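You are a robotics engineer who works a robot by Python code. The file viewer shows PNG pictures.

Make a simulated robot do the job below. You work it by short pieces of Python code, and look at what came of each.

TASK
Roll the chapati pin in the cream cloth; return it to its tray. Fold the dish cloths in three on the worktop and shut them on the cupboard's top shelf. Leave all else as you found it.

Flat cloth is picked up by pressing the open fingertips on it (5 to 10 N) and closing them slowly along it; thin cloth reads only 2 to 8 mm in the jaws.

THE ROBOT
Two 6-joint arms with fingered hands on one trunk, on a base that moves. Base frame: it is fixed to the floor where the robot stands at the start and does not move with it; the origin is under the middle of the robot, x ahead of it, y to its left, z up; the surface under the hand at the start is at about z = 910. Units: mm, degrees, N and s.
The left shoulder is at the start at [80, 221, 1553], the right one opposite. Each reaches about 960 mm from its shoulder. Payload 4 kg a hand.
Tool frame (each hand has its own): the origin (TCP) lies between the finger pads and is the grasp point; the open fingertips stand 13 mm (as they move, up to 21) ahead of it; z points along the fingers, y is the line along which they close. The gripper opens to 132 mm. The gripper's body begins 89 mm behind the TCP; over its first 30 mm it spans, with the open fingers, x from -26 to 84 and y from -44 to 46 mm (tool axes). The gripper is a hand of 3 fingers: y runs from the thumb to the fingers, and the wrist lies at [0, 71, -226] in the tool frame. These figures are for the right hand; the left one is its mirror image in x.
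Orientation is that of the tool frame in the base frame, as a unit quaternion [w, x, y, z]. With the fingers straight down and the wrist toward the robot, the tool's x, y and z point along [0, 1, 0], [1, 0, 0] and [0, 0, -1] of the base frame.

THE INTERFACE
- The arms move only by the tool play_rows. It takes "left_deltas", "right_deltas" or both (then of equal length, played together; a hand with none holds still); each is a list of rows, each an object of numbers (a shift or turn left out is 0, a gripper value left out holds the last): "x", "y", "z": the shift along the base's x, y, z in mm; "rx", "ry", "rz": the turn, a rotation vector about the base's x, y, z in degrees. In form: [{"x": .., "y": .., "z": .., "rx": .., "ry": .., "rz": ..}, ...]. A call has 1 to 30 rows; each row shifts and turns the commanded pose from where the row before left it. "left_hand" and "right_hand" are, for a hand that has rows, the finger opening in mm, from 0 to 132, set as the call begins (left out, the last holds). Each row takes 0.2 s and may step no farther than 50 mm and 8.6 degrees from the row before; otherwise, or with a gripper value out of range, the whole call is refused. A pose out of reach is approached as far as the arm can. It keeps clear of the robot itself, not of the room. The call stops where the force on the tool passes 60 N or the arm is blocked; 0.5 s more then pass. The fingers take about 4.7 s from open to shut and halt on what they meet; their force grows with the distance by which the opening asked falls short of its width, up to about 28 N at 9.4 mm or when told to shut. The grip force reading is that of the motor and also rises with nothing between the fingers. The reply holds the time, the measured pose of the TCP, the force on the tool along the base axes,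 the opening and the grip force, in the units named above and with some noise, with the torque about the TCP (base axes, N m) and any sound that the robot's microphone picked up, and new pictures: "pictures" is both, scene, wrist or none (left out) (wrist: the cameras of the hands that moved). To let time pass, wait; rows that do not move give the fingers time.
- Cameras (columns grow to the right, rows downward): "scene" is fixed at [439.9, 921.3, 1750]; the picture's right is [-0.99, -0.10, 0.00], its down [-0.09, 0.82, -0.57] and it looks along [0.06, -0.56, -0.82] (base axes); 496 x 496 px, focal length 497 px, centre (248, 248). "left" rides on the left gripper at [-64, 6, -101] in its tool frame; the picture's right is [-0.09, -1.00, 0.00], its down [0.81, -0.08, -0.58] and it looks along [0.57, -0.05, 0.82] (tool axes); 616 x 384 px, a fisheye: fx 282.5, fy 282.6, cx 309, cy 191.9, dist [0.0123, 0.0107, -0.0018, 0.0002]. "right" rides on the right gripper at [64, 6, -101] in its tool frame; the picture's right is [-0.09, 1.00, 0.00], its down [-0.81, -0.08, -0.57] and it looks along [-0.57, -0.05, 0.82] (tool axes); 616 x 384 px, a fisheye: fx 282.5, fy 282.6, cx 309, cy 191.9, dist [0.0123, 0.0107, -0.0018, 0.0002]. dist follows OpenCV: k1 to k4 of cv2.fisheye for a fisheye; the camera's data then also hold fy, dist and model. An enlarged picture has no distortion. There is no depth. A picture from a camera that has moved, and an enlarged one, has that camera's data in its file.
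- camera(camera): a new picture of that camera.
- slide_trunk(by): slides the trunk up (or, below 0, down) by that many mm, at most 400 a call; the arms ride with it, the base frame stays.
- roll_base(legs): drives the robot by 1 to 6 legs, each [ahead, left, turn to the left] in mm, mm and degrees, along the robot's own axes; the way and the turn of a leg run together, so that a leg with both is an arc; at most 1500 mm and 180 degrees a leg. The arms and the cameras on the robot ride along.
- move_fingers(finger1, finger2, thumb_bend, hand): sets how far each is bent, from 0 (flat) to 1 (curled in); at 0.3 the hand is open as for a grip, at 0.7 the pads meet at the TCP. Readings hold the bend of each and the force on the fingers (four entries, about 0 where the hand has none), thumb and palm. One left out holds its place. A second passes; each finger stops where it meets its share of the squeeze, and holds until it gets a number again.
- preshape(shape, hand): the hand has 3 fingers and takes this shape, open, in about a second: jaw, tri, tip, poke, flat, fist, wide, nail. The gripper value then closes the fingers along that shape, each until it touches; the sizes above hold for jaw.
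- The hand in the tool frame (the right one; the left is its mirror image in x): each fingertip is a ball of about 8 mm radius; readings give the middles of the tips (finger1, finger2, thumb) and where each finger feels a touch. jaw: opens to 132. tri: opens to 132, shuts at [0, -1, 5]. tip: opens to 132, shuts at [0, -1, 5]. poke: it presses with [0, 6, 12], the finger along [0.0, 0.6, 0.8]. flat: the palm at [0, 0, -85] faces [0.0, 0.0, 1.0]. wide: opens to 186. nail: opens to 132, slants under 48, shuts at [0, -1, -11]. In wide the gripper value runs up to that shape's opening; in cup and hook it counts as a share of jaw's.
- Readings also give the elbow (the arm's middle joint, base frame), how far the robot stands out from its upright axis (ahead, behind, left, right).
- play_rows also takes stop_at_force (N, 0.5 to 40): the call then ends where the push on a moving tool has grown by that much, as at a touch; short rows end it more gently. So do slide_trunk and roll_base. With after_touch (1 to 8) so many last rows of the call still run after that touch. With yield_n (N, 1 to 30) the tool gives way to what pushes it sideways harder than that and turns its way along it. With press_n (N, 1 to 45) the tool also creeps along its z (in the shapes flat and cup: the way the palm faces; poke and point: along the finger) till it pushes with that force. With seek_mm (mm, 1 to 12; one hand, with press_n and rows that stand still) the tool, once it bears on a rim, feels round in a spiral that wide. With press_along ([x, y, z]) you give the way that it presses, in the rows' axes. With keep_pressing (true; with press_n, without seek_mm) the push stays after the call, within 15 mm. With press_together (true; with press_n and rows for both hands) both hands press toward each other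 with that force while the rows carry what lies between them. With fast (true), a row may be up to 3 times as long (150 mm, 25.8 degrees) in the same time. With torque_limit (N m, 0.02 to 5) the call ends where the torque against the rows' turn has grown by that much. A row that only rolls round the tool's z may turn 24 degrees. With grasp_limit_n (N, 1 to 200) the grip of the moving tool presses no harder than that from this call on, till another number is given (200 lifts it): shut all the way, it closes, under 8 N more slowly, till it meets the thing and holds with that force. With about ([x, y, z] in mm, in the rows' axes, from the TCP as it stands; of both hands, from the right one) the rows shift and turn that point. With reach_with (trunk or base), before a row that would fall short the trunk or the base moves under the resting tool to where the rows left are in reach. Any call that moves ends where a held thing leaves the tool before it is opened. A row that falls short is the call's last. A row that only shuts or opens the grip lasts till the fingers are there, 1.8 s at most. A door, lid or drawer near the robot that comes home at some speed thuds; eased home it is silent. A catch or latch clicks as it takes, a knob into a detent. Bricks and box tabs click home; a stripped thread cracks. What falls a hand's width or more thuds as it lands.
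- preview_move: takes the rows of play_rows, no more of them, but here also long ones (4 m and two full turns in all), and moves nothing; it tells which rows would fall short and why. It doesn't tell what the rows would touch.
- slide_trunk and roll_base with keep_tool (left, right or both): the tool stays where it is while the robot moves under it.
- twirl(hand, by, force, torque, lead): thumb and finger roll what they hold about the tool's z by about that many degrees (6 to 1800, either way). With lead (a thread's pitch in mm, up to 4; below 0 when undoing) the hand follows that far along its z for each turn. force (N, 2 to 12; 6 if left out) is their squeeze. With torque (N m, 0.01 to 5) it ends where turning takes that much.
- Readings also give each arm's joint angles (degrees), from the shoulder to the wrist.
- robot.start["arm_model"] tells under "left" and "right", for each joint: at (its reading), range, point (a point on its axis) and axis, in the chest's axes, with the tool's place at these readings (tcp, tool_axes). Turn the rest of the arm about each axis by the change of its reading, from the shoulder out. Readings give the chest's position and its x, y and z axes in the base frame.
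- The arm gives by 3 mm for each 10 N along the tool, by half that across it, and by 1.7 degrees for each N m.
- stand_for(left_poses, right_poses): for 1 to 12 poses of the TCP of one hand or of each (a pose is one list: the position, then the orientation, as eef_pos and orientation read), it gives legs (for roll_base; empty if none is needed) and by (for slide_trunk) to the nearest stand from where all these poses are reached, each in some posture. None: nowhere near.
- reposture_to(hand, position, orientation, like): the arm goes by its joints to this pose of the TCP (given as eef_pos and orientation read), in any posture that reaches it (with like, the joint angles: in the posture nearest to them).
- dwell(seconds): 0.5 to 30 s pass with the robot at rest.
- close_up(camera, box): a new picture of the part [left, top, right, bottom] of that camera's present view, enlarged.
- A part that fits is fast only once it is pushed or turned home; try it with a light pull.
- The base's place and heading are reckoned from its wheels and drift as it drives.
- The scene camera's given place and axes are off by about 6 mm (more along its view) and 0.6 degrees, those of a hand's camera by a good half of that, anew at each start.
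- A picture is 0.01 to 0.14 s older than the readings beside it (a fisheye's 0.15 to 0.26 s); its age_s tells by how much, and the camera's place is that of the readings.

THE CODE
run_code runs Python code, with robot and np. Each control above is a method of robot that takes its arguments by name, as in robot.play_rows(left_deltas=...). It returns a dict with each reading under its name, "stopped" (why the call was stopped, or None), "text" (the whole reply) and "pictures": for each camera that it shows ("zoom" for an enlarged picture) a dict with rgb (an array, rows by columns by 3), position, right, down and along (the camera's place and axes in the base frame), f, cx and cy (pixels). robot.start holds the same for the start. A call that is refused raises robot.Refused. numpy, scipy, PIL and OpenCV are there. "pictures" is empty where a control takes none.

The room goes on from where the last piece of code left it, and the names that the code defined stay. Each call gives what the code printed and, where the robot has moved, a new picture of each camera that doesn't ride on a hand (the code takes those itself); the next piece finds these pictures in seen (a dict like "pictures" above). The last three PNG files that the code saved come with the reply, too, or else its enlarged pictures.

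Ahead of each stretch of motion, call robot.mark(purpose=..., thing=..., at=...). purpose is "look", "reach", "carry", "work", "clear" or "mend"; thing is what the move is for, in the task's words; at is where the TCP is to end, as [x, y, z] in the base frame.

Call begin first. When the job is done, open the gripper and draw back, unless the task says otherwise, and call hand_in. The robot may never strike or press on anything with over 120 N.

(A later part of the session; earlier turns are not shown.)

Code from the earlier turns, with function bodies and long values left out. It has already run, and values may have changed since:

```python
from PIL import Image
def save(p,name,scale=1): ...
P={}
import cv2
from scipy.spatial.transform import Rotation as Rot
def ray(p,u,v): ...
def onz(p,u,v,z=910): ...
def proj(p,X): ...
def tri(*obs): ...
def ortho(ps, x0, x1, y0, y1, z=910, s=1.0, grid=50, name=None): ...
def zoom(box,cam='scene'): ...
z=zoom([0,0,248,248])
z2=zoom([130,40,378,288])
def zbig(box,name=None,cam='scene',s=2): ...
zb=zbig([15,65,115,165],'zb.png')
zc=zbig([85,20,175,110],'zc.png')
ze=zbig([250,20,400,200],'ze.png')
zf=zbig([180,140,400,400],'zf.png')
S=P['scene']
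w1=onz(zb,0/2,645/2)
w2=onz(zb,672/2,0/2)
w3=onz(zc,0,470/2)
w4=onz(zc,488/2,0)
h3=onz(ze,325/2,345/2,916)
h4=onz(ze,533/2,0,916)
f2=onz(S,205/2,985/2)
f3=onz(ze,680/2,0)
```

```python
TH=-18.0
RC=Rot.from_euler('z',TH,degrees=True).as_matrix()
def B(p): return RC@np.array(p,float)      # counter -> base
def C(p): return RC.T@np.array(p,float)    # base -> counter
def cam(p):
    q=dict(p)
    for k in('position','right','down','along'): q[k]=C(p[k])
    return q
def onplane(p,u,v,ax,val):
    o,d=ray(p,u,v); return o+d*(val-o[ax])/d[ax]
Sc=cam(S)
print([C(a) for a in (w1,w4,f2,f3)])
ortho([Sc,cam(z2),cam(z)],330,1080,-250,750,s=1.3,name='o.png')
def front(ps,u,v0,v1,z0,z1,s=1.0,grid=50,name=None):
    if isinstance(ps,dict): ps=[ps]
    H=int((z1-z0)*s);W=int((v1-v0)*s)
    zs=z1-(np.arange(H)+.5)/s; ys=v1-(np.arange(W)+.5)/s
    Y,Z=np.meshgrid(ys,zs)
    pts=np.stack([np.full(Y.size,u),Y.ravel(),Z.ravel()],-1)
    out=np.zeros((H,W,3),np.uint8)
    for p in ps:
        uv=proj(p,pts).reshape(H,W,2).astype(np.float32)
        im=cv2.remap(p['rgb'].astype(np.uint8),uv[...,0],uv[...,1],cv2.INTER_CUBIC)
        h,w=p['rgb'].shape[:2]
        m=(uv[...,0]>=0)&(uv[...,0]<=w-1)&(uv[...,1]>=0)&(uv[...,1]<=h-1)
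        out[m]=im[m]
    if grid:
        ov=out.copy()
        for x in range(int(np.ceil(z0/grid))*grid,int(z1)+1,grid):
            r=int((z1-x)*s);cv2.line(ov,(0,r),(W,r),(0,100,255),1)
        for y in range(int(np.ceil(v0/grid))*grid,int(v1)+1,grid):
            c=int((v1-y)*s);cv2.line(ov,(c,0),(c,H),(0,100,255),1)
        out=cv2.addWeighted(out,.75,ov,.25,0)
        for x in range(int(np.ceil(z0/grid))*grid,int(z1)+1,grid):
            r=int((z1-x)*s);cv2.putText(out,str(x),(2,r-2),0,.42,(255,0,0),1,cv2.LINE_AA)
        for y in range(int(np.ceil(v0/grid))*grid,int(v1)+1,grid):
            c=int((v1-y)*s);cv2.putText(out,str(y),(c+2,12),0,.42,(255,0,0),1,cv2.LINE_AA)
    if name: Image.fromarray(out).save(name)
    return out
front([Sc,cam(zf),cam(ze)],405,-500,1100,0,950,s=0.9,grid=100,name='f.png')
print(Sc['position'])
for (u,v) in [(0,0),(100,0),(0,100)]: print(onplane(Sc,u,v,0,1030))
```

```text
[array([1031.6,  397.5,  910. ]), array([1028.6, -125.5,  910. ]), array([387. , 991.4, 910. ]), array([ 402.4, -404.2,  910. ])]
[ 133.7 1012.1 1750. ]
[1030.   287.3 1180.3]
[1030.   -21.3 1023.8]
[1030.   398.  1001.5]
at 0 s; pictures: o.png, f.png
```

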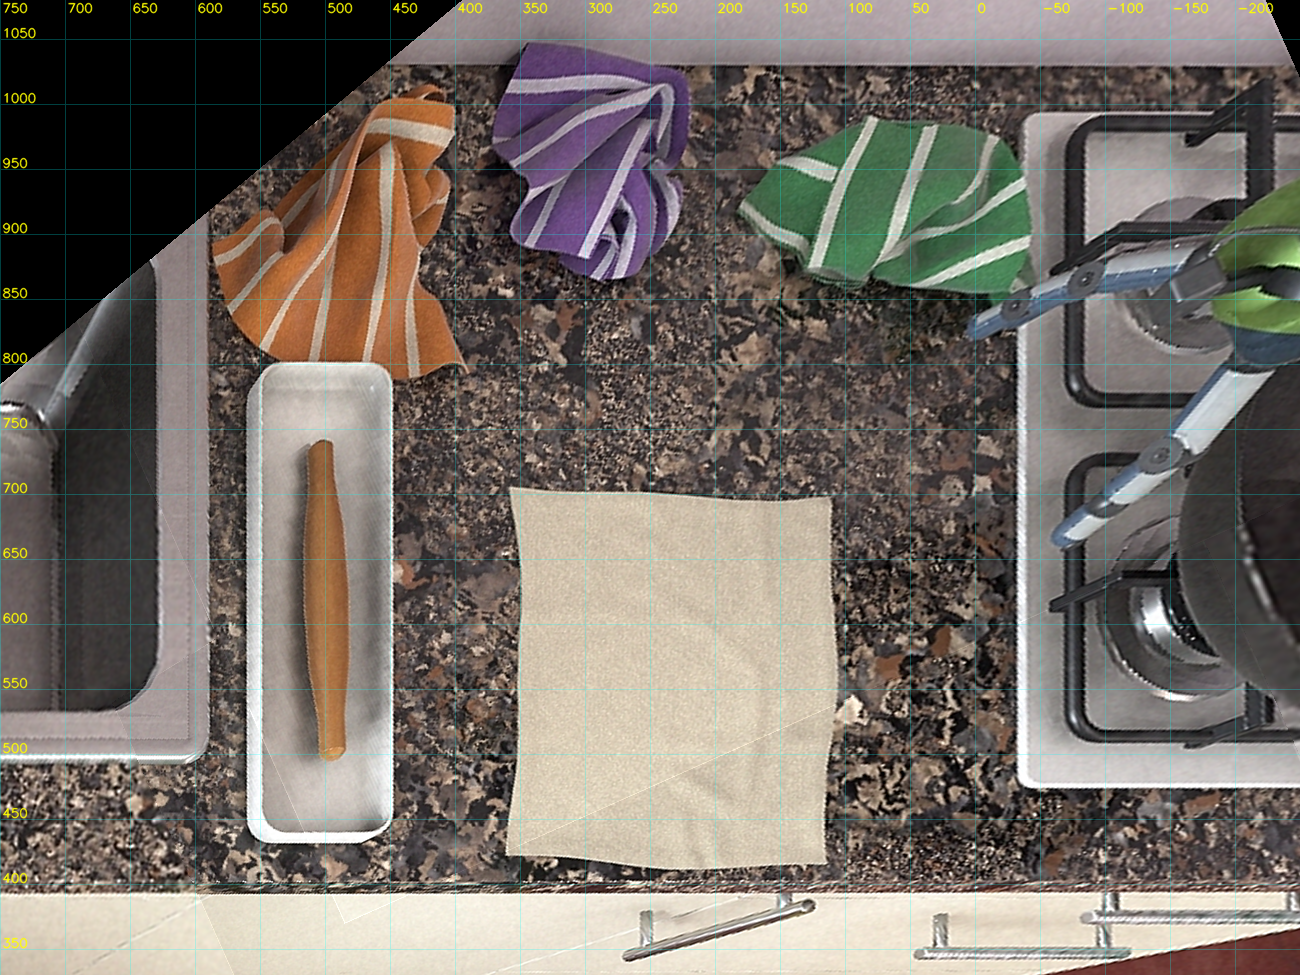

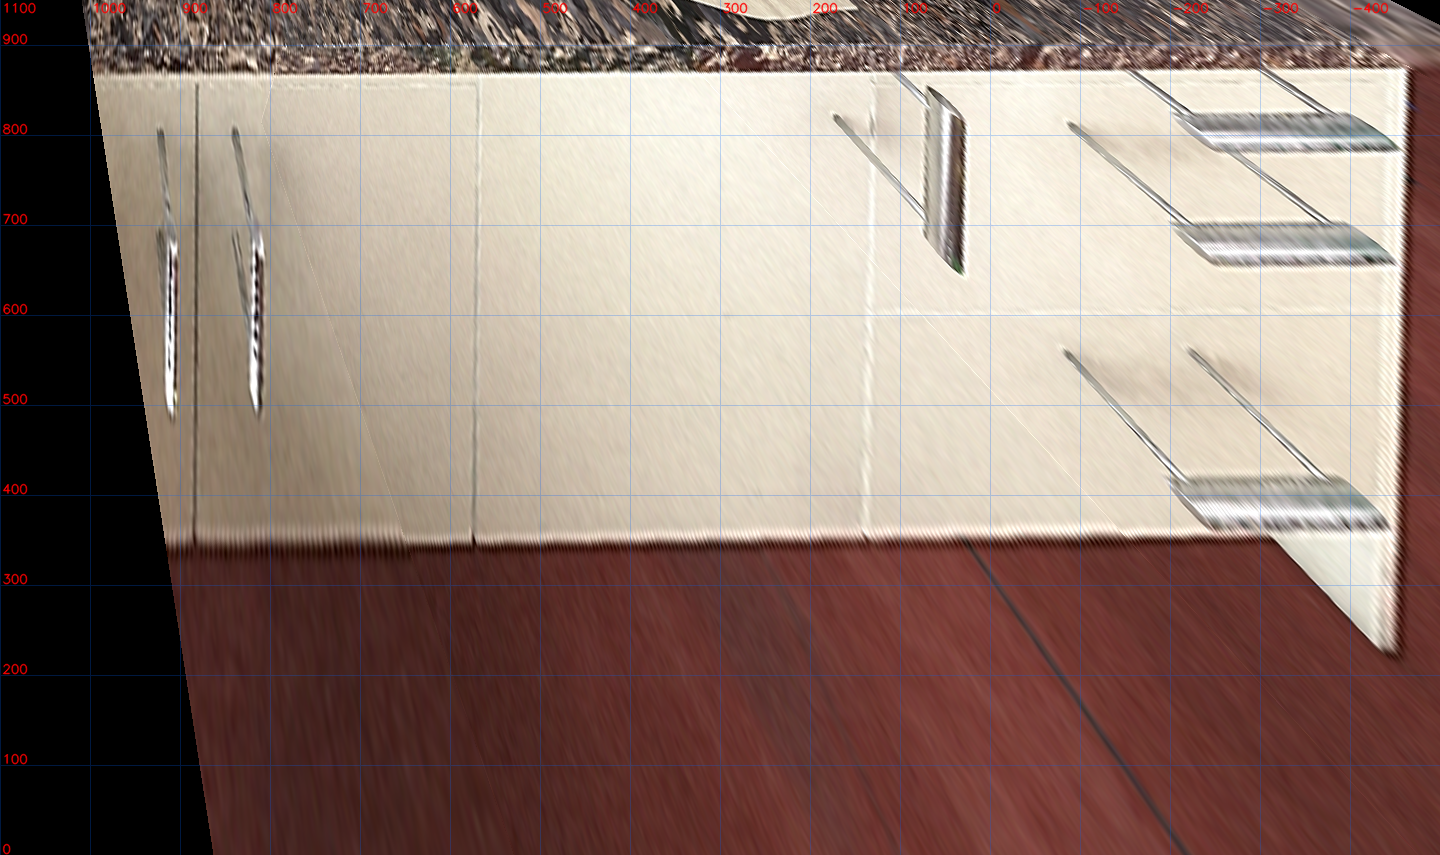

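```python
import time
AM=robot.start['arm_model']
IDX=[0,1,3,4,5,6]
def rotm(a,t):
    a=np.array(a,float);a=a/np.linalg.norm(a)
    K=np.array([[0,-a[2],a[1]],[a[2],0,-a[0]],[-a[1],a[0],0]])
    return np.eye(3)+np.sin(t)*K+(1-np.cos(t))*K@K
MD={}
for h in('left','right'):
    m=AM[h]
    Rt=np.array(m['tool_axes']).T; U,_,Vt=np.linalg.svd(Rt); Rt=U@Vt
    MD[h]=dict(at=np.array(m['at'])[IDX],rng=np.array(m['range'])[IDX],pt=np.array(m['point'])[IDX],ax=np.array([np.array(m['axis'][i])/np.linalg.norm(m['axis'][i]) for i in IDX]),tcp=np.array(m['tcp']),R=Rt)
def fk(h,q,full=False):
    m=MD[h];R=np.eye(3);t=np.zeros(3);pts=[];axs=[]
    for i in range(6):
        p=R@m['pt'][i]+t;a=R@m['ax'][i];pts.append(p);axs.append(a)
        Ri=rotm(a,np.radians(q[i]-m['at'][i]));R=Ri@R;t=Ri@(t-p)+p
    if full: return R@m['tcp']+t,R@m['R'],np.array(pts),np.array(axs)
    return R@m['tcp']+t,R@m['R']
def ik(h,p,R,q0,it=60,lim=True):
    m=MD[h];q=np.array(q0,float)
    for k in range(it):
        pp,RR,pts,axs=fk(h,q,True)
        e=np.r_[p-pp,200*Rot.from_matrix(R@RR.T).as_rotvec()]
        if np.linalg.norm(e)<0.2: break
        J=np.vstack([np.cross(axs,pp-pts).T,200*axs.T])
        dq=np.degrees(J.T@np.linalg.solve(J@J.T+25*np.eye(6),e))
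        dq*=min(1,25/max(1e-9,abs(dq).max()))
        q=q+dq
        if lim: q=np.clip(q,m['rng'][:,0],m['rng'][:,1])
    return q,np.linalg.norm(e)
R0=np.array([[0,1,0],[1,0,0],[0,0,-1.]]).T
def Rz(a): return Rot.from_euler('z',a,degrees=True).as_matrix()
def Ry(a): return Rot.from_euler('y',a,degrees=True).as_matrix()
def Rx(a): return Rot.from_euler('x',a,degrees=True).as_matrix()
def margin(h,q):
    r=MD[h]['rng'];return np.minimum(q-r[:,0],r[:,1]-q)
def iks(h,p,R):
    out=[]
    for q5,q6,q7 in[(0,-70,0),(40,-70,120),(-40,-70,-120),(140,60,0),(-140,60,0),(100,60,100),(-100,60,-100),(100,60,-100),(-100,60,100),(0,-40,160),(0,-40,-160)]:
        q,e=ik(h,p,R,[0,30,60,q5,q6,q7],40)
        if e<1 and not any(abs(q-o).max()<3 for o in out): out.append(q)
    return out
for h in('left','right'):
    p,R,pts,axs=fk(h,[0,0,0,0,0,0],True);print(h,p,'\n',np.round(R,2).tolist(),'\n',pts,'\n',np.round(axs,2).tolist())
t=time.time()
for yaw in(0,45,90,135,160,180,-160,-135,-90,-45):
    for x in (400,600,800):
        print(yaw,x,[np.round(q).astype(int).tolist() for q in iks('right',np.array([x,-100,920-1553.]),Rz(yaw)@R0)])
print(time.time()-t)
```

```text
left [ 169.2  219.8 -934.3] 
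 [[-0.0, 0.76, 0.64], [1.0, -0.0, 0.0], [0.0, 0.64, -0.76]] 
 [[  75.3  218.1  104.3]
 [  75.5  218.2    0.7]
 [ 114.5  218.9 -374.2]
 [  76.9  219.1 -483.7]
 [  77.6  219.5 -716.3]
 [  77.9  219.6 -786.2]] 
 [[-0.0, -0.0, 1.0], [0.0, -1.0, -0.0], [0.0, -1.0, -0.0], [-0.0, -0.0, 1.0], [0.0, -1.0, -0.0], [-0.0, -0.0, 1.0]]
right [ 169.1 -221.9 -935.1] 
 [[0.0, 0.76, 0.64], [1.0, -0.0, 0.0], [0.0, 0.64, -0.76]] 
 [[  75.3 -223.6  103.6]
 [  75.6 -223.4    0. ]
 [ 114.5 -222.8 -374.9]
 [  76.9 -222.7 -484.4]
 [  77.6 -222.3 -717. ]
 [  77.7 -222.2 -787. ]] 
 [[0.0, 0.0, -1.0], [-0.0, -1.0, -0.0], [-0.0, -1.0, -0.0], [0.0, 0.0, -1.0], [0.0, -1.0, -0.0], [0.0, 0.0, -1.0]]
0 400 []
0 600 []
0 800 []
45 400 []
45 600 []
45 800 []
90 400 [[-31, -1, 91, -36, -110, -66], [-31, -1, 91, 144, 110, 114]]
90 600 [[-20, 32, 45, -37, -93, -66], [-20, 32, 45, 143, 93, 114]]
90 800 []
135 400 [[-32, -9, 100, -39, -83, -101], [-32, -9, 100, 141, 83, 79]]
135 600 [[-20, 21, 64, -38, -70, -106], [-20, 21, 64, 142, 70, 74]]
135 800 []
160 400 [[-30, -13, 103, -32, -66, -123], [-30, -13, 103, 148, 66, 57]]
160 600 [[-18, 16, 70, -28, -56, -133], [-18, 16, 70, 152, 56, 47]]
160 800 []
180 400 [[-26, -15, 105, -20, -55, -148], [-26, -15, 105, 160, 55, 32]]
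180 600 [[-15, 14, 73, -13, -49, -160]]
180 800 []
-160 400 []
-160 600 [[-12, 14, 73, 7, -48, 169]]
-160 800 []
-135 400 [[-15, -15, 105, 23, -57, 143], [-15, -15, 105, -157, 57, -37]]
-135 600 [[-9, 16, 70, 27, -56, 134], [-9, 16, 71, -153, 56, -46]]
-135 800 []
-90 400 [[-9, -8, 99, 39, -85, 98], [-9, -8, 99, -140, 85, -82]]
-90 600 [[-6, 25, 57, 40, -80, 89], [-6, 25, 57, -140, 80, -91]]
-90 800 []
-45 400 [[-11, 0, 91, 35, -112, 63], [-11, 0, 91, -145, 112, -117]]
-45 600 [[-7, 39, 34, 31, -98, 50], [-7, 38, 34, -149, 99, -130]]
-45 800 []
2.4063150882720947
at 0 s; pictures: none, as the robot has not moved
```

```python
zh=zbig([150,0,250,100],'zh.png')
zi=zbig([320,330,486,496],'zi.png')
# side view of right hand on plane y=tcp y
def side(p,origin,e1,e2,a0,a1,b0,b1,s=4,grid=20,name=None):
    H=int((b1-b0)*s);W=int((a1-a0)*s)
    A,Bb=np.meshgrid(a0+(np.arange(W)+.5)/s,b0+(np.arange(H)+.5)/s)
    pts=np.array(origin)+A.ravel()[:,None]*np.array(e1)+Bb.ravel()[:,None]*np.array(e2)
    uv=proj(p,pts).reshape(H,W,2).astype(np.float32)
    out=cv2.remap(p['rgb'].astype(np.uint8),uv[...,0],uv[...,1],cv2.INTER_CUBIC)
    ov=out.copy()
    for a in range(int(np.ceil(a0/grid))*grid,int(a1)+1,grid): cv2.line(ov,(int((a-a0)*s),0),(int((a-a0)*s),H),(0,255,255),1)
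    for b in range(int(np.ceil(b0/grid))*grid,int(b1)+1,grid): cv2.line(ov,(0,int((b-b0)*s)),(W,int((b-b0)*s)),(0,255,255),1)
    out=cv2.addWeighted(out,.7,ov,.3,0)
    for a in range(int(np.ceil(a0/grid))*grid,int(a1)+1,grid): cv2.putText(out,str(a),(int((a-a0)*s)+2,12),0,.42,(255,255,0),1,cv2.LINE_AA)
    for b in range(int(np.ceil(b0/grid))*grid,int(b1)+1,grid): cv2.putText(out,str(b),(2,int((b-b0)*s)-2),0,.42,(255,255,0),1,cv2.LINE_AA)
    if name: Image.fromarray(out).save(name)
    return out
side(zh,np.array(robot.start['right_eef_pos'])+[0,12,0],[1,0,0],[0,0,-1],-110,110,-160,40,name='sd.png');
```

```text
at 0 s; pictures: zh.png, zi.png, sd.png
```

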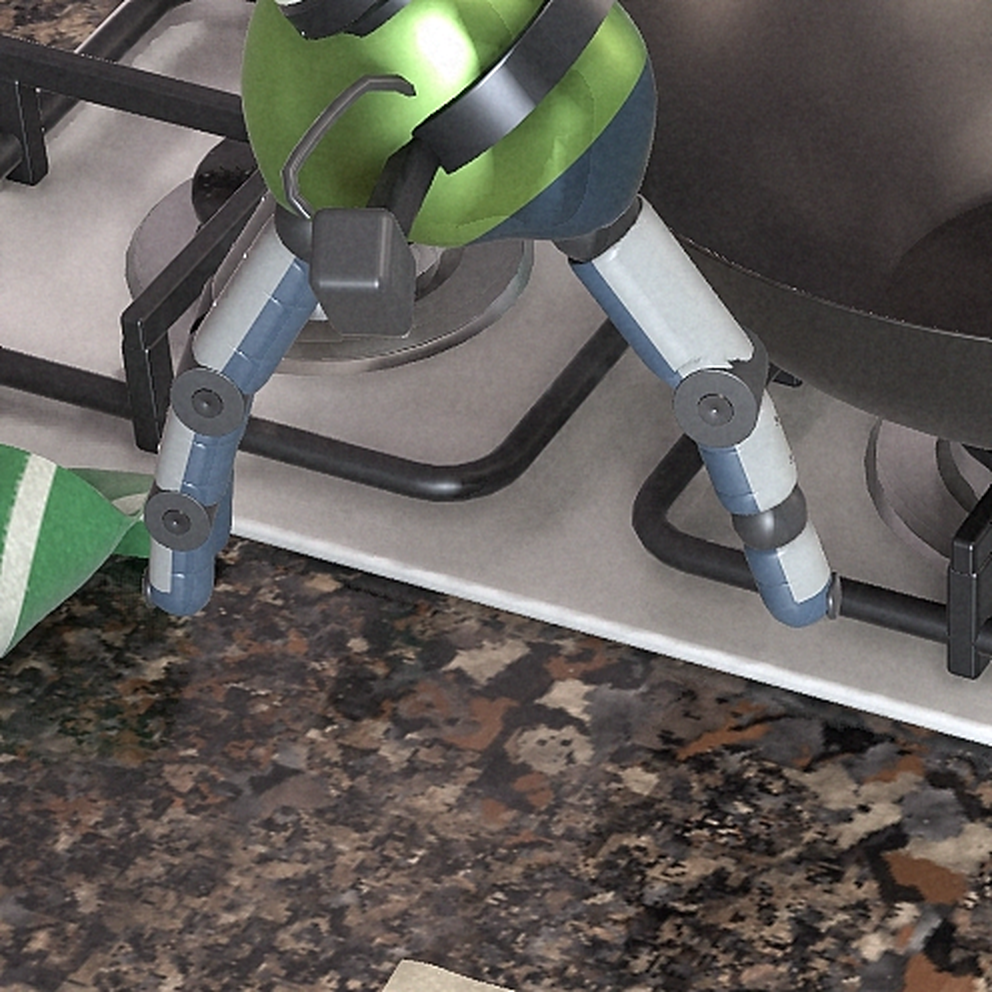

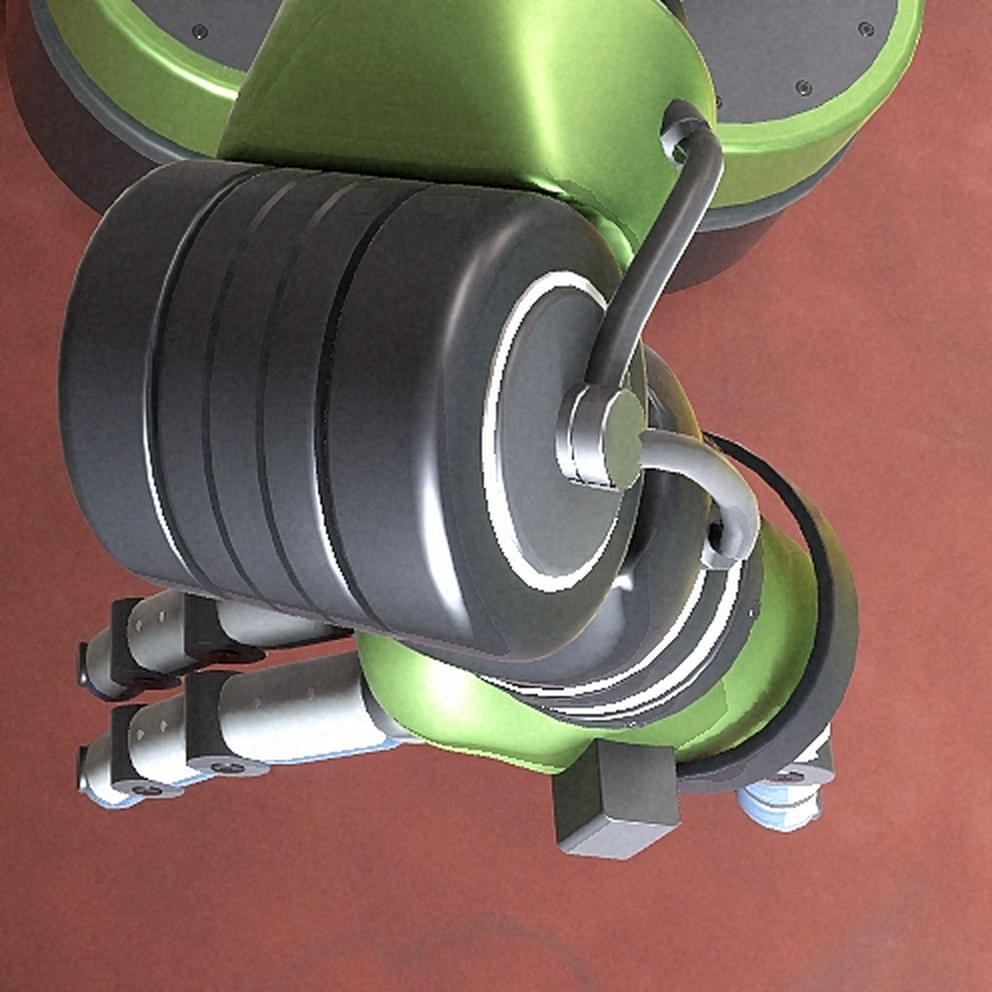

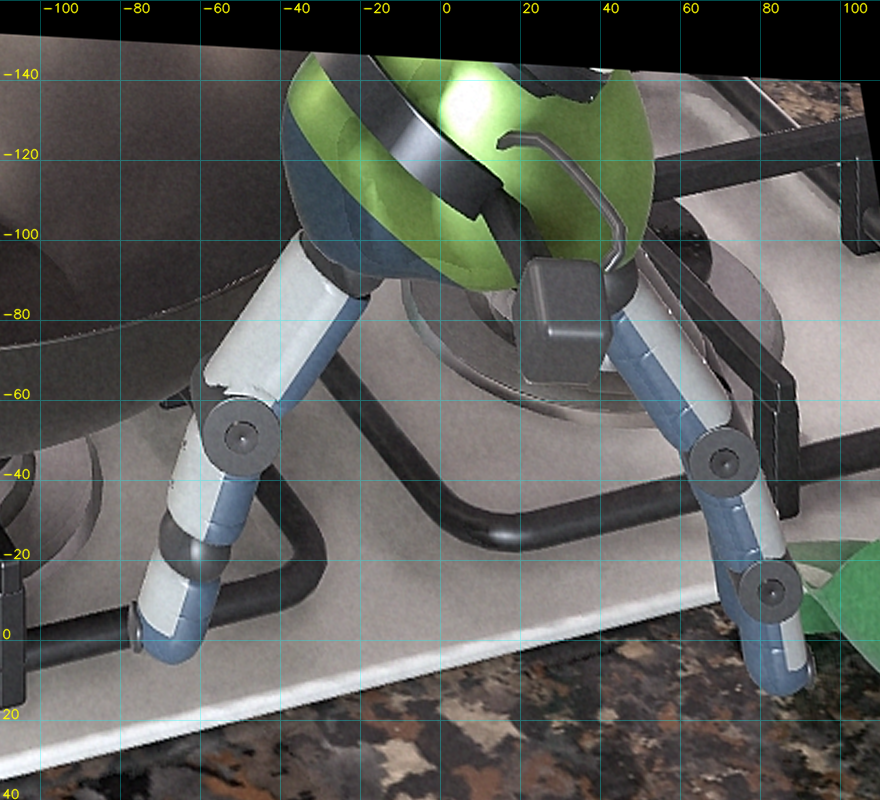

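```python
ST=dict(robot.start)
def upd(r):
    for k,v in r.items():
        if k not in('pictures',): ST[k]=v
    return r
def qR(q): return Rot.from_quat([q[1],q[2],q[3],q[0]]).as_matrix()
def Rq(R):
    x,y,z,w=Rot.from_matrix(R).as_quat();return [w,x,y,z]
def pose(h): return C(ST[h+'_eef_pos']),RC.T@qR(ST[h+'_orientation'])
def ori(yaw=0,rx=0,ry=0,post=0):
    # counter frame: yaw about z, then lean about u (rx) and v (ry), then post-yaw
    return Rz(post)@Ry(ry)@Rx(rx)@Rz(yaw)@R0
def chest():
    return C(ST['chest position']),RC.T@np.array(ST['chest axes']).T
def joints(h): return np.array(ST[h+'_joint angles'])[IDX]
def sim(h,ps,Rs,q=None,ch=None,verbose=False):
    cp,cR=ch if ch is not None else chest()
    q=joints(h) if q is None else np.array(q,float)
    out=[];errs=[];el=[];wr=[]
    for p,R in zip(ps,Rs):
        q,e=ik(h,cR.T@(np.array(p)-cp),cR.T@R,q,40)
        pts=fk(h,q,True)[2]@cR.T+cp
        out.append(q);errs.append(e);el.append(pts[2]);wr.append(pts[4])
        if verbose: print(np.round(p),np.round(q),round(e,1),'elb',np.round(pts[2]),'wr',np.round(pts[4]))
    out=np.array(out)
    return dict(q=out,err=np.array(errs),elbow=np.array(el),wrist=np.array(wr),marg=np.array([margin(h,a) for a in out]).min(0))
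def dense(p0,R0_,wps,step=35,astep=7,blend=0.0):
    ps=[np.array(p0,float)];Rs=[R0_];ts=[0.]
    for w in wps:
        p=np.array(w[0],float) if w[0] is not None else ps[-1].copy()
        R=w[1] if len(w)>1 and w[1] is not None else Rs[-1]
        st=w[2] if len(w)>2 and w[2] else step
        pa,Ra=ps[-1],Rs[-1];rv=Rot.from_matrix(R@Ra.T).as_rotvec()
        T=max(np.linalg.norm(p-pa)/st,np.degrees(np.linalg.norm(rv))/astep,1e-3)
        n=max(1,int(np.ceil(T*10)));t0=ts[-1]
        for i in range(1,n+1):
            ps.append(pa+(p-pa)*i/n);Rs.append(Rot.from_rotvec(rv*i/n).as_matrix()@Ra);ts.append(t0+T*i/n)
    ps=np.array(ps);ts=np.array(ts)
    qs=Rot.from_matrix(np.array(Rs)).as_quat()
    for i in range(1,len(qs)):
        if qs[i]@qs[i-1]<0: qs[i]*=-1
    return ts,np.hstack([ps,qs])
def sample(ts,X,n=None,blend=1.5):
    T=ts[-1]
    if n is None: n=int(np.ceil(T+blend))
    n=max(n,1)
    k=(n)/(T+blend) if T+blend>0 else 1
    out=[]
    for i in range(1,n+1):
        t=i/k
        tt=np.clip(np.linspace(t-blend,t,21),0,T)
        out.append([np.interp(tt,ts,X[:,j]).mean() for j in range(7)])
    out=np.array(out);out[-1]=X[-1]
    return out[:,:3],Rot.from_quat(out[:,3:]).as_matrix()
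def torows(p0,Ra,ps,Rs):
    rows=[]
    for p,R in zip(ps,Rs):
        d=B(p-p0);rv=B(np.degrees(Rot.from_matrix(R@Ra.T).as_rotvec()))
        rows.append(dict(zip(['x','y','z','rx','ry','rz'],[round(float(a),3) for a in np.r_[d,rv]])));p0,Ra=p,R
    return rows
def plan(L=None,R=None,step=35,astep=7,blend=1.5,n=None,start=None):
    D={}
    for h,w in(('left',L),('right',R)):
        if w is not None:
            s=start[h] if start and h in start else pose(h)
            D[h]=(s,dense(*s,w,step,astep))
    N=n or int(np.ceil(max(d[1][0][-1] for d in D.values())+blend))
    out={}
    for h,(s,(ts,X)) in D.items():
        ps,Rs=sample(ts,X,N,blend);out[h]=dict(ps=ps,Rs=Rs,rows=torows(*s,ps,Rs))
    return out
def check(pl,verbose=False,ch=None,q=None):
    ok=True
    for h,d in pl.items():
        s=sim(h,d['ps'],d['Rs'],verbose=verbose,ch=ch,q=None if q is None else q[h]);d['sim']=s
        dq=abs(np.diff(s['q'],axis=0)).max() if len(s['q'])>1 else 0
        print(h,'rows',len(d['rows']),'maxerr %.1f'%s['err'].max(),'margin',np.round(s['marg']),'qend',np.round(s['q'][-1]),'dq %.0f'%dq,'minelbow z %.0f'%s['elbow'][:,2].min(),'minwrist z %.0f'%s['wrist'][:,2].min())
        ok&=s['err'].max()<3
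    return ok
def show(r=None):
    if r is not None and r.get('stopped'): print('STOPPED',r['stopped'])
    for h in('left','right'):
        p,R=pose(h)
        print(h,p,'z',np.round(R[:,2],2).tolist(),'y',np.round(R[:,1],2).tolist(),'F',C(ST[h+'_wrist_force']),'w',ST[h+'_grip_width'],'gf',ST[h+'_gripper_force'],'q',np.round(joints(h)))
    print('t',ST['time'],'chest',chest()[0],{k:v for k,v in (r or {}).items() if 'sound' in k or 'hear' in k})
def run(pl,lh=None,rh=None,quiet=False,**kw):
    N=len(next(iter(pl.values()))['rows']);r=None
    pics=kw.pop('pictures',None)
    chunks=[(i,min(i+30,N)) for i in range(0,N,30)]
    for a,b in chunks:
        args={h+'_deltas':d['rows'][a:b] for h,d in pl.items()}
        if lh is not None: args['left_hand']=lh
        if rh is not None: args['right_hand']=rh
        if pics and b==N: args['pictures']=pics
        r=upd(robot.play_rows(**args,**kw))
        if r['stopped']: break
    if not quiet: show(r)
    return r
def mark(purpose,thing,at): robot.mark(purpose=purpose,thing=thing,at=[round(float(a),1) for a in B(at)])
def shot(c,name=None,s=2):
    p=cam(robot.camera(camera=c)['pictures'][c])
    if name: save(p,name,s)
    return p
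def zm(c,box,name=None,s=2):
    p=cam(robot.close_up(camera=c,box=[int(a) for a in box])['pictures']['zoom'])
    if name: save(p,name,s)
    return p
for zc_ in(1553,1450,1380):
    ch=(np.array([70,240,zc_]),np.eye(3))
    print('trunk',zc_)
    q=iks('left',np.array([600,510,930])-ch[0],ori(-90))[0]
    ps=[[600,510,930],[558,210,930]]+[[558,210,930]]*2+[[558,230,930]]*3+[[558,200,1000],[558,400,1000]]
    Rs=[ori(-90),ori(-90),ori(-90,30),ori(-90,60),ori(-90,0),ori(-90,-30),ori(-90,-60),ori(-90,-85),ori(-90,-85)]
    sim('left',ps,Rs,q=q,ch=ch,verbose=True)
```

```text
trunk 1553
[600 510 930] [ -2.  12.  78. -40. -92. -88.] 0.1 elb [ 258.  454. 1194.] wr [ 600.  439. 1156.]
[558 210 930] [ -38.   23.   61.  -32. -109.  -56.] 0.0 elb [ 292.  346. 1225.] wr [ 558.  139. 1156.]
[558 210 930] [ -46.   47.   11.  -45. -111.  -39.] 29.7 elb [ 354.  245. 1324.] wr [ 541.   52. 1109.]
[558 210 930] [ -51.   43.   11.  -66. -115.  -47.] 106.1 elb [ 324.  237. 1307.] wr [ 485.   37. 1077.]
[558 230 930] [-42. 124.   2. -81. -70. 172.] 1078.6 elb [ 359.  263. 1795.] wr [ 580.   62. 1966.]
[558 230 930] [-41. 124.   2. -98. -83. 172.] 1145.7 elb [ 365.  270. 1795.] wr [ 592.   75. 1966.]
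[558 230 930] [ -32.  124.    2.  -57. -107.  172.] 995.4 elb [ 391.  305. 1795.] wr [ 644.  146. 1966.]
[ 558  200 1000] [-26. 124.   2. -49. -59. 172.] 1072.4 elb [ 405.  330. 1795.] wr [ 673.  198. 1966.]
[ 558  400 1000] [ -9. 124.   2. -57. -88. 172.] 1005.8 elb [ 431.  411. 1796.] wr [ 725.  362. 1967.]
trunk 1450
[600 510 930] [  -2.   12.   95.  -41. -104.  -99.] 0.0 elb [ 262.  454. 1092.] wr [ 600.  439. 1156.]
[558 210 930] [ -38.   23.   80.  -37. -115.  -67.] 45.2 elb [ 288.  348. 1119.] wr [ 557.  138. 1158.]
[558 210 930] [ -46.   38.   45.  -56. -115.  -62.] 72.0 elb [ 325.  272. 1177.] wr [ 556.   31. 1093.]
[558 210 930] [ -51.   53.    2.  -68. -115.  -50.] 96.1 elb [ 349.  208. 1256.] wr [ 511.    7. 1029.]
[558 230 930] [-43. 124.   2. -87. -73. 172.] 996.3 elb [ 356.  260. 1692.] wr [ 574.   56. 1863.]
[558 230 930] [ -39.  124.    2.  -86. -109.  172.] 951.0 elb [ 371.  277. 1692.] wr [ 604.   89. 1863.]
[558 230 930] [-28. 124.   2. -47. -81. 172.] 929.8 elb [ 401.  322. 1692.] wr [ 665.  182. 1863.]
[ 558  200 1000] [-26. 124.   2. -47. -85. 172.] 942.4 elb [ 405.  331. 1692.] wr [ 673.  199. 1863.]
[ 558  400 1000] [ -4. 124.   2. -44. -77. 172.] 917.5 elb [ 434.  437. 1693.] wr [ 731.  415. 1864.]
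trunk 1380
[600 510 930] [  -2.   15.  103.  -44. -113. -107.] 0.0 elb [ 280.  453. 1029.] wr [ 600.  439. 1156.]
[558 210 930] [ -39.   25.   89.  -43. -115.  -76.] 92.3 elb [ 299.  338. 1058.] wr [ 555.  133. 1164.]
[558 210 930] [ -47.   36.   59.  -67. -115.  -77.] 107.5 elb [ 318.  275. 1100.] wr [ 553.   24. 1096.]
[558 210 930] [ -51.   54.    9.  -80. -115.  -64.] 112.6 elb [ 349.  205. 1189.] wr [ 529.  -19. 1000.]
[558 230 930] [-43. 124.   2. -85. -75. 172.] 922.8 elb [ 357.  260. 1622.] wr [ 574.   56. 1793.]
[558 230 930] [ -36.  124.    2.  -70. -108.  172.] 842.5 elb [ 378.  286. 1622.] wr [ 619.  109. 1793.]
[558 230 930] [-28. 124.   2. -57. -79. 172.] 919.2 elb [ 400.  321. 1622.] wr [ 663.  179. 1793.]
[ 558  200 1000] [  -9.   79.   25.   -6. -115.  172.] 546.1 elb [ 516.  398. 1348.] wr [ 852.  344. 1396.]
[ 558  400 1000] [  22.   24.   72.   44. -110.  172.] 332.6 elb [ 321.  528. 1055.] wr [ 641.  655. 1054.]
at 0 s; pictures: none, as the robot has not moved
```

```python
for bv,zc_ in((165,1560),(120,1560)):
    ch=(np.array([85,bv,zc_]),np.eye(3))
    print('trunk',zc_,bv)
    q=iks('left',np.array([605,510,930])-ch[0],ori(-90))[0]
    ps=[[605,510,930],[558,210,930],[558,135,920],[558,210,930],[558,210,930]]+[[558,230,930]]*3+[[558,200,1000],[558,400,1000]]
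    Rs=[ori(-90),ori(-90),ori(-90),ori(-90,15),ori(-90,30),ori(-90,0),ori(-90,-30),ori(-90,-60),ori(-90,-85),ori(-90,-85)]
    sim('left',ps,Rs,q=q,ch=ch,verbose=True)
# base outline from scene picture (top of base)
for zz in (200,250,300):
    print(zz,onz(S,325,290,zz),onz(S,400,232,zz),onz(S,400,362,zz),onz(S,472,330,zz))
```

```text
trunk 1560 165
[605 510 930] [  7.  10.  78. -40. -85. -95.] 0.0 elb [ 266.  397. 1199.] wr [ 605.  439. 1156.]
[558 210 930] [ -32.   14.   74.  -35. -108.  -63.] 0.0 elb [ 268.  318. 1205.] wr [ 558.  139. 1156.]
[558 135 920] [ -39.   22.   61.  -31. -108.  -54.] 0.2 elb [ 298.  274. 1227.] wr [ 558.   64. 1146.]
[558 210 930] [ -37.   20.   60.  -45. -113.  -59.] 0.1 elb [ 294.  283. 1223.] wr [ 558.   83. 1130.]
[558 210 930] [ -41.   32.   35.  -51. -115.  -50.] 2.6 elb [ 334.  232. 1262.] wr [ 558.   36. 1090.]
[558 230 930] [ -30.   12.   77.  -36. -107.  -66.] 0.0 elb [ 261.  327. 1202.] wr [ 558.  159. 1156.]
[558 230 930] [-14.   4.  87. -10. -94. -76.] 0.0 elb [ 226.  367. 1190.] wr [ 558.  282. 1161.]
[558 230 930] [  1.   4.  78.  20. -83. -94.] 0.0 elb [ 225.  385. 1189.] wr [ 558.  390. 1104.]
[ 558  200 1000] [   5.    5.   74.   45.  -86. -101.] 0.0 elb [ 230.  390. 1190.] wr [ 558.  419. 1090.]
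[ 558  400 1000] [  31.   16.   60.   38. -100. -122.] 0.1 elb [ 281.  454. 1211.] wr [ 558.  619. 1090.]
trunk 1560 120
[605 510 930] [ 13.  12.  77. -39. -81. -99.] 0.0 elb [ 272.  364. 1202.] wr [ 605.  439. 1156.]
[558 210 930] [ -27.   10.   79.  -37. -106.  -68.] 0.0 elb [ 253.  293. 1198.] wr [ 558.  139. 1156.]
[558 135 920] [ -35.   17.   68.  -33. -107.  -59.] 0.1 elb [ 281.  256. 1213.] wr [ 558.   64. 1146.]
[558 210 930] [ -33.   16.   67.  -48. -112.  -64.] 0.1 elb [ 277.  265. 1210.] wr [ 558.   83. 1130.]
[558 210 930] [ -37.   24.   48.  -56. -115.  -57.] 4.0 elb [ 309.  226. 1233.] wr [ 558.   36. 1090.]
[558 230 930] [ -24.    9.   81.  -37. -105.  -71.] 0.0 elb [ 247.  300. 1196.] wr [ 558.  159. 1156.]
[558 230 930] [ -8.   3.  89. -10. -93. -82.] 0.0 elb [ 219.  331. 1188.] wr [ 558.  282. 1161.]
[558 230 930] [   7.    4.   77.   20.  -85. -100.] 0.0 elb [ 228.  347. 1190.] wr [ 558.  390. 1104.]
[ 558  200 1000] [  11.    6.   73.   44.  -90. -106.] 0.0 elb [ 236.  354. 1192.] wr [ 558.  419. 1090.]
[ 558  400 1000] [  35.   21.   53.   36. -101. -127.] 0.1 elb [ 299.  436. 1224.] wr [ 558.  619. 1090.]
200 [258.   16.2 200. ] [ -26.1 -272.1  200. ] [  9.7 261.3 200. ] [-241.4  120.5  200. ]
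250 [263.9  45.4 250. ] [ -11.  -233.6  250. ] [ 23.5 282.6 250. ] [-219.4  146.3  250. ]
300 [269.8  74.6 300. ] [   4.  -195.1  300. ] [ 37.4 303.9 300. ] [-197.4  172.2  300. ]
at 0 s; pictures: none, as the robot has not moved
```

```python
def base_now():
    x,y,hd=ST['robot x, y, heading'];return np.array([x,y,0.]),hd
def leg_to(u,v,head_c=0,frm=None):
    p,hd=base_now() if frm is None else (B([frm[0],frm[1],0]),frm[2]+TH)
    th=(TH+head_c)-hd
    d=Rz(-(hd+th/2))@(B([u,v,0])-p)
    s=np.sinc(np.radians(th)/2/np.pi)
    return [round(float(d[0]/s),1),round(float(d[1]/s),1),round(float(th),2)]
lg=leg_to(80,165);print(lg)
mark('reach','chapati pin',[605,511,930])
t=time.time()
r=upd(robot.roll_base(legs=[lg]));show(r);print(r['text']);print(time.time()-t)
```

```text
[103.0, 148.8, -17.9]
left [ 328.5  906.1 1023.3] z [-0.0, -0.0, -1.0] y [1.0, 0.01, -0.0] F [0.2 0.1 0. ] w 131.9 gf 0.0 q [  65.   31.   65.  -38. -110.  -74.]
right [ 737.1   46.  1024.3] z [-0.0, -0.0, -1.0] y [1.0, 0.0, -0.0] F [0.1 0.3 0.4] w 131.9 gf 0.1 q [  -9.   56.   20.    6. -115.    9.]
t 2.4 chest [  83.1  166.4 1553.2] {}
time: 2.4
left_eef_pos: [592.4, 760.3, 1023.3]
left_orientation: [0.0, 0.807, 0.59, -0.001]
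left_wrist_force: [0.2, 0.0, 0.0]
left_wrist_torque: [0.02, 0.02, -0.01]
left_grip_width: 131.9
left_gripper_force: 0.0
left_shape: jaw
left_bend: [0.3, 0.3, 0.3]
left_finger forces: [0.0, 0.0, 0.0, 0.0, 0.0, 0.0]
left_fingertips: [[-11.8, 73.6, 5.4], [12.2, 74.1, 5.0], [0.1, -75.1, 3.8]]
left_joint angles: [65.2, 31.3, 0.0, 64.7, -38.4, -110.4, -74.3]
left_elbow: [424.0, 485.0, 1253.0]
right_eef_pos: [715.3, -184.0, 1024.3]
right_orientation: [0.0, 0.808, 0.589, -0.001]
right_wrist_force: [0.2, 0.2, 0.4]
right_wrist_torque: [-0.04, 0.03, 0.01]
right_grip_width: 131.9
right_gripper_force: 0.1
right_shape: jaw
right_bend: [0.3, 0.3, 0.3]
right_finger forces: [0.0, 0.0, 0.0, 0.1, 0.0, 0.0]
right_fingertips: [[11.7, 74.1, 5.3], [-11.6, 73.6, 4.6], [0.3, -74.9, 4.1]]
right_joint angles: [-8.6, 55.5, 0.0, 20.2, 6.1, -115.3, 9.3]
right_elbow: [462.0, -155.0, 1372.0]
trunk travel left (down, up): [-806.0, 34.0]
robot x, y, heading: [128.4, 133.2, -17.8]
stands out: [790.0, 290.0, 790.0, 300.0]
chest position: [130.5, 132.6, 1553.2]
chest axes: [[0.9524, -0.3049, -0.0021], [0.3049, 0.9524, -0.001], [0.0023, 0.0003, 1.0]]
3.258711814880371
at 2 s; pictures: scene
```

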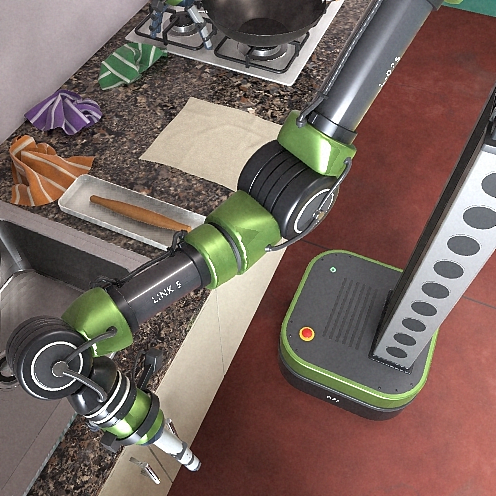

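```python
R1=shot('right','r.png'); L1=shot('left','l.png')
zw=zm('scene',[130,0,350,220],'z.png')
R0p=cam(P['right'])
```

```text
at 2 s; pictures: r.png, l.png, z.png
```

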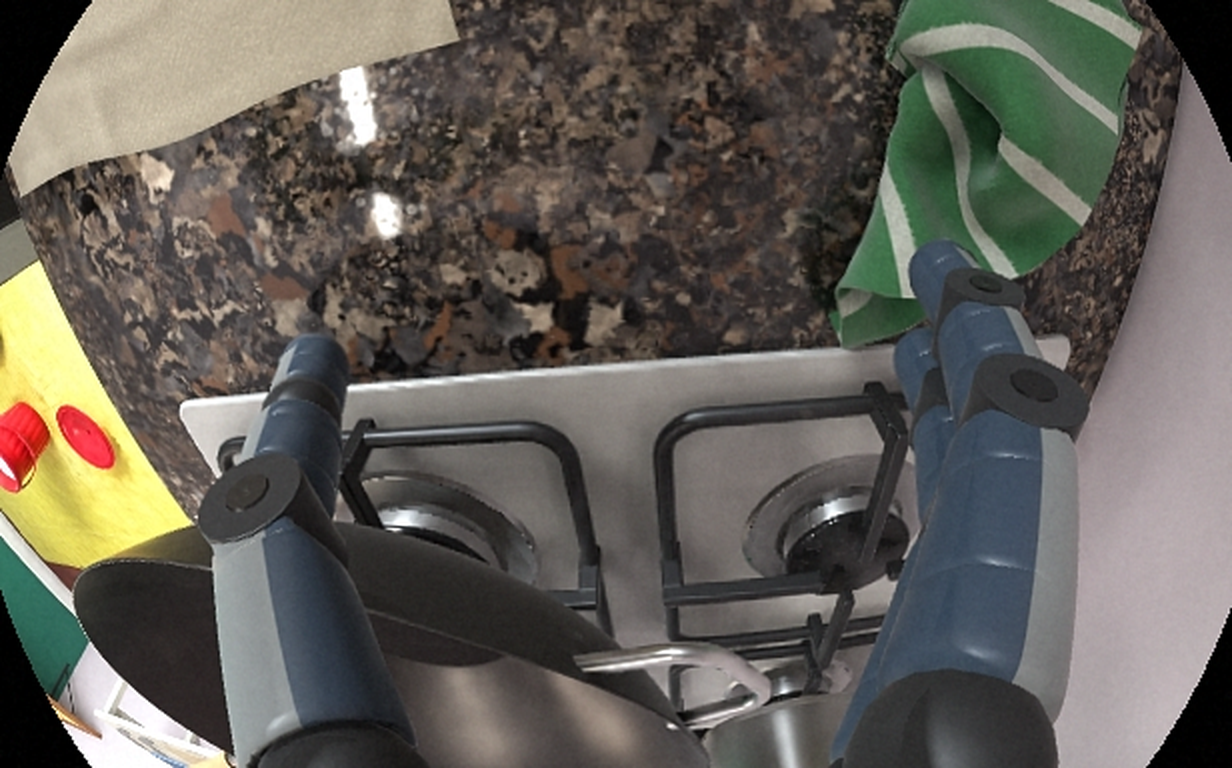

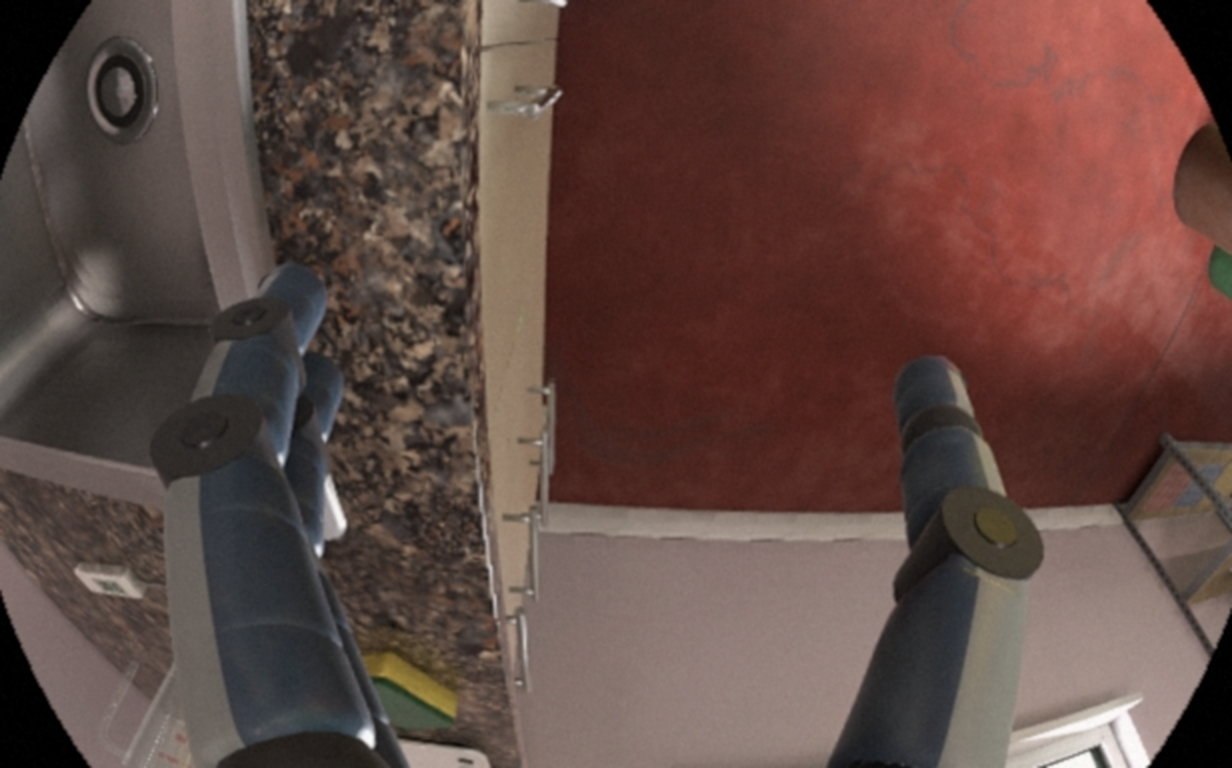

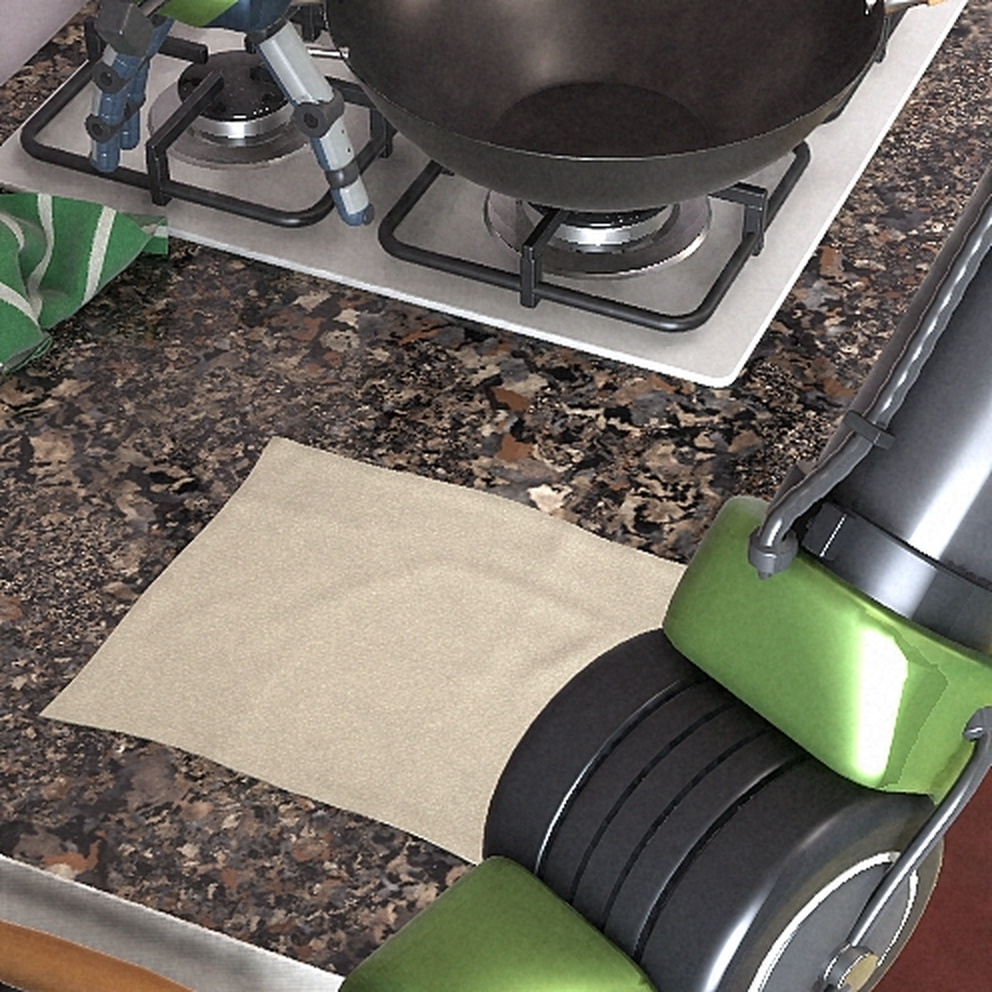

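```python
from scipy.optimize import least_squares
obs=[(zw,a/2,b/2) for a,b in [(328,10),(345,52),(400,100),(500,142),(620,157),(740,143),(830,100),(880,45)]]
obs+=[(R1,a/2,b/2) for a,b in [(75,590),(100,565),(200,566),(365,610),(500,650),(600,690),(690,745),(130,690),(200,745)]]
def res(x):
    out=[]
    th=np.linspace(0,2*np.pi,720);Xs=np.stack([x[0]+x[3]*np.cos(th),x[1]+x[3]*np.sin(th),np.full(720,x[2])],-1)
    for p,u,v in obs:
        o,d=ray(p,u,v);out.append(np.linalg.norm(np.cross(Xs-o,d),axis=1).min())
    return out
s=least_squares(res,[590,-130,1050,150],diff_step=1e-3);print(s.x,np.round(s.fun,1))
a=ortho([R1],550,1000,-100,200,s=2,name=None);b=ortho([cam(z2),cam(z)],550,1000,-100,200,s=2)
Image.fromarray(np.hstack([a,b])).save('o.png')
```

```text
[ 603.4 -151.1 1055.5  158.4] [1.8 0.3 2.4 1.9 1.  0.3 0.8 0.4 1.3 1.4 2.5 1.8 2.1 0.6 2.9 0.8 1.8]
at 2 s; pictures: o.png
```

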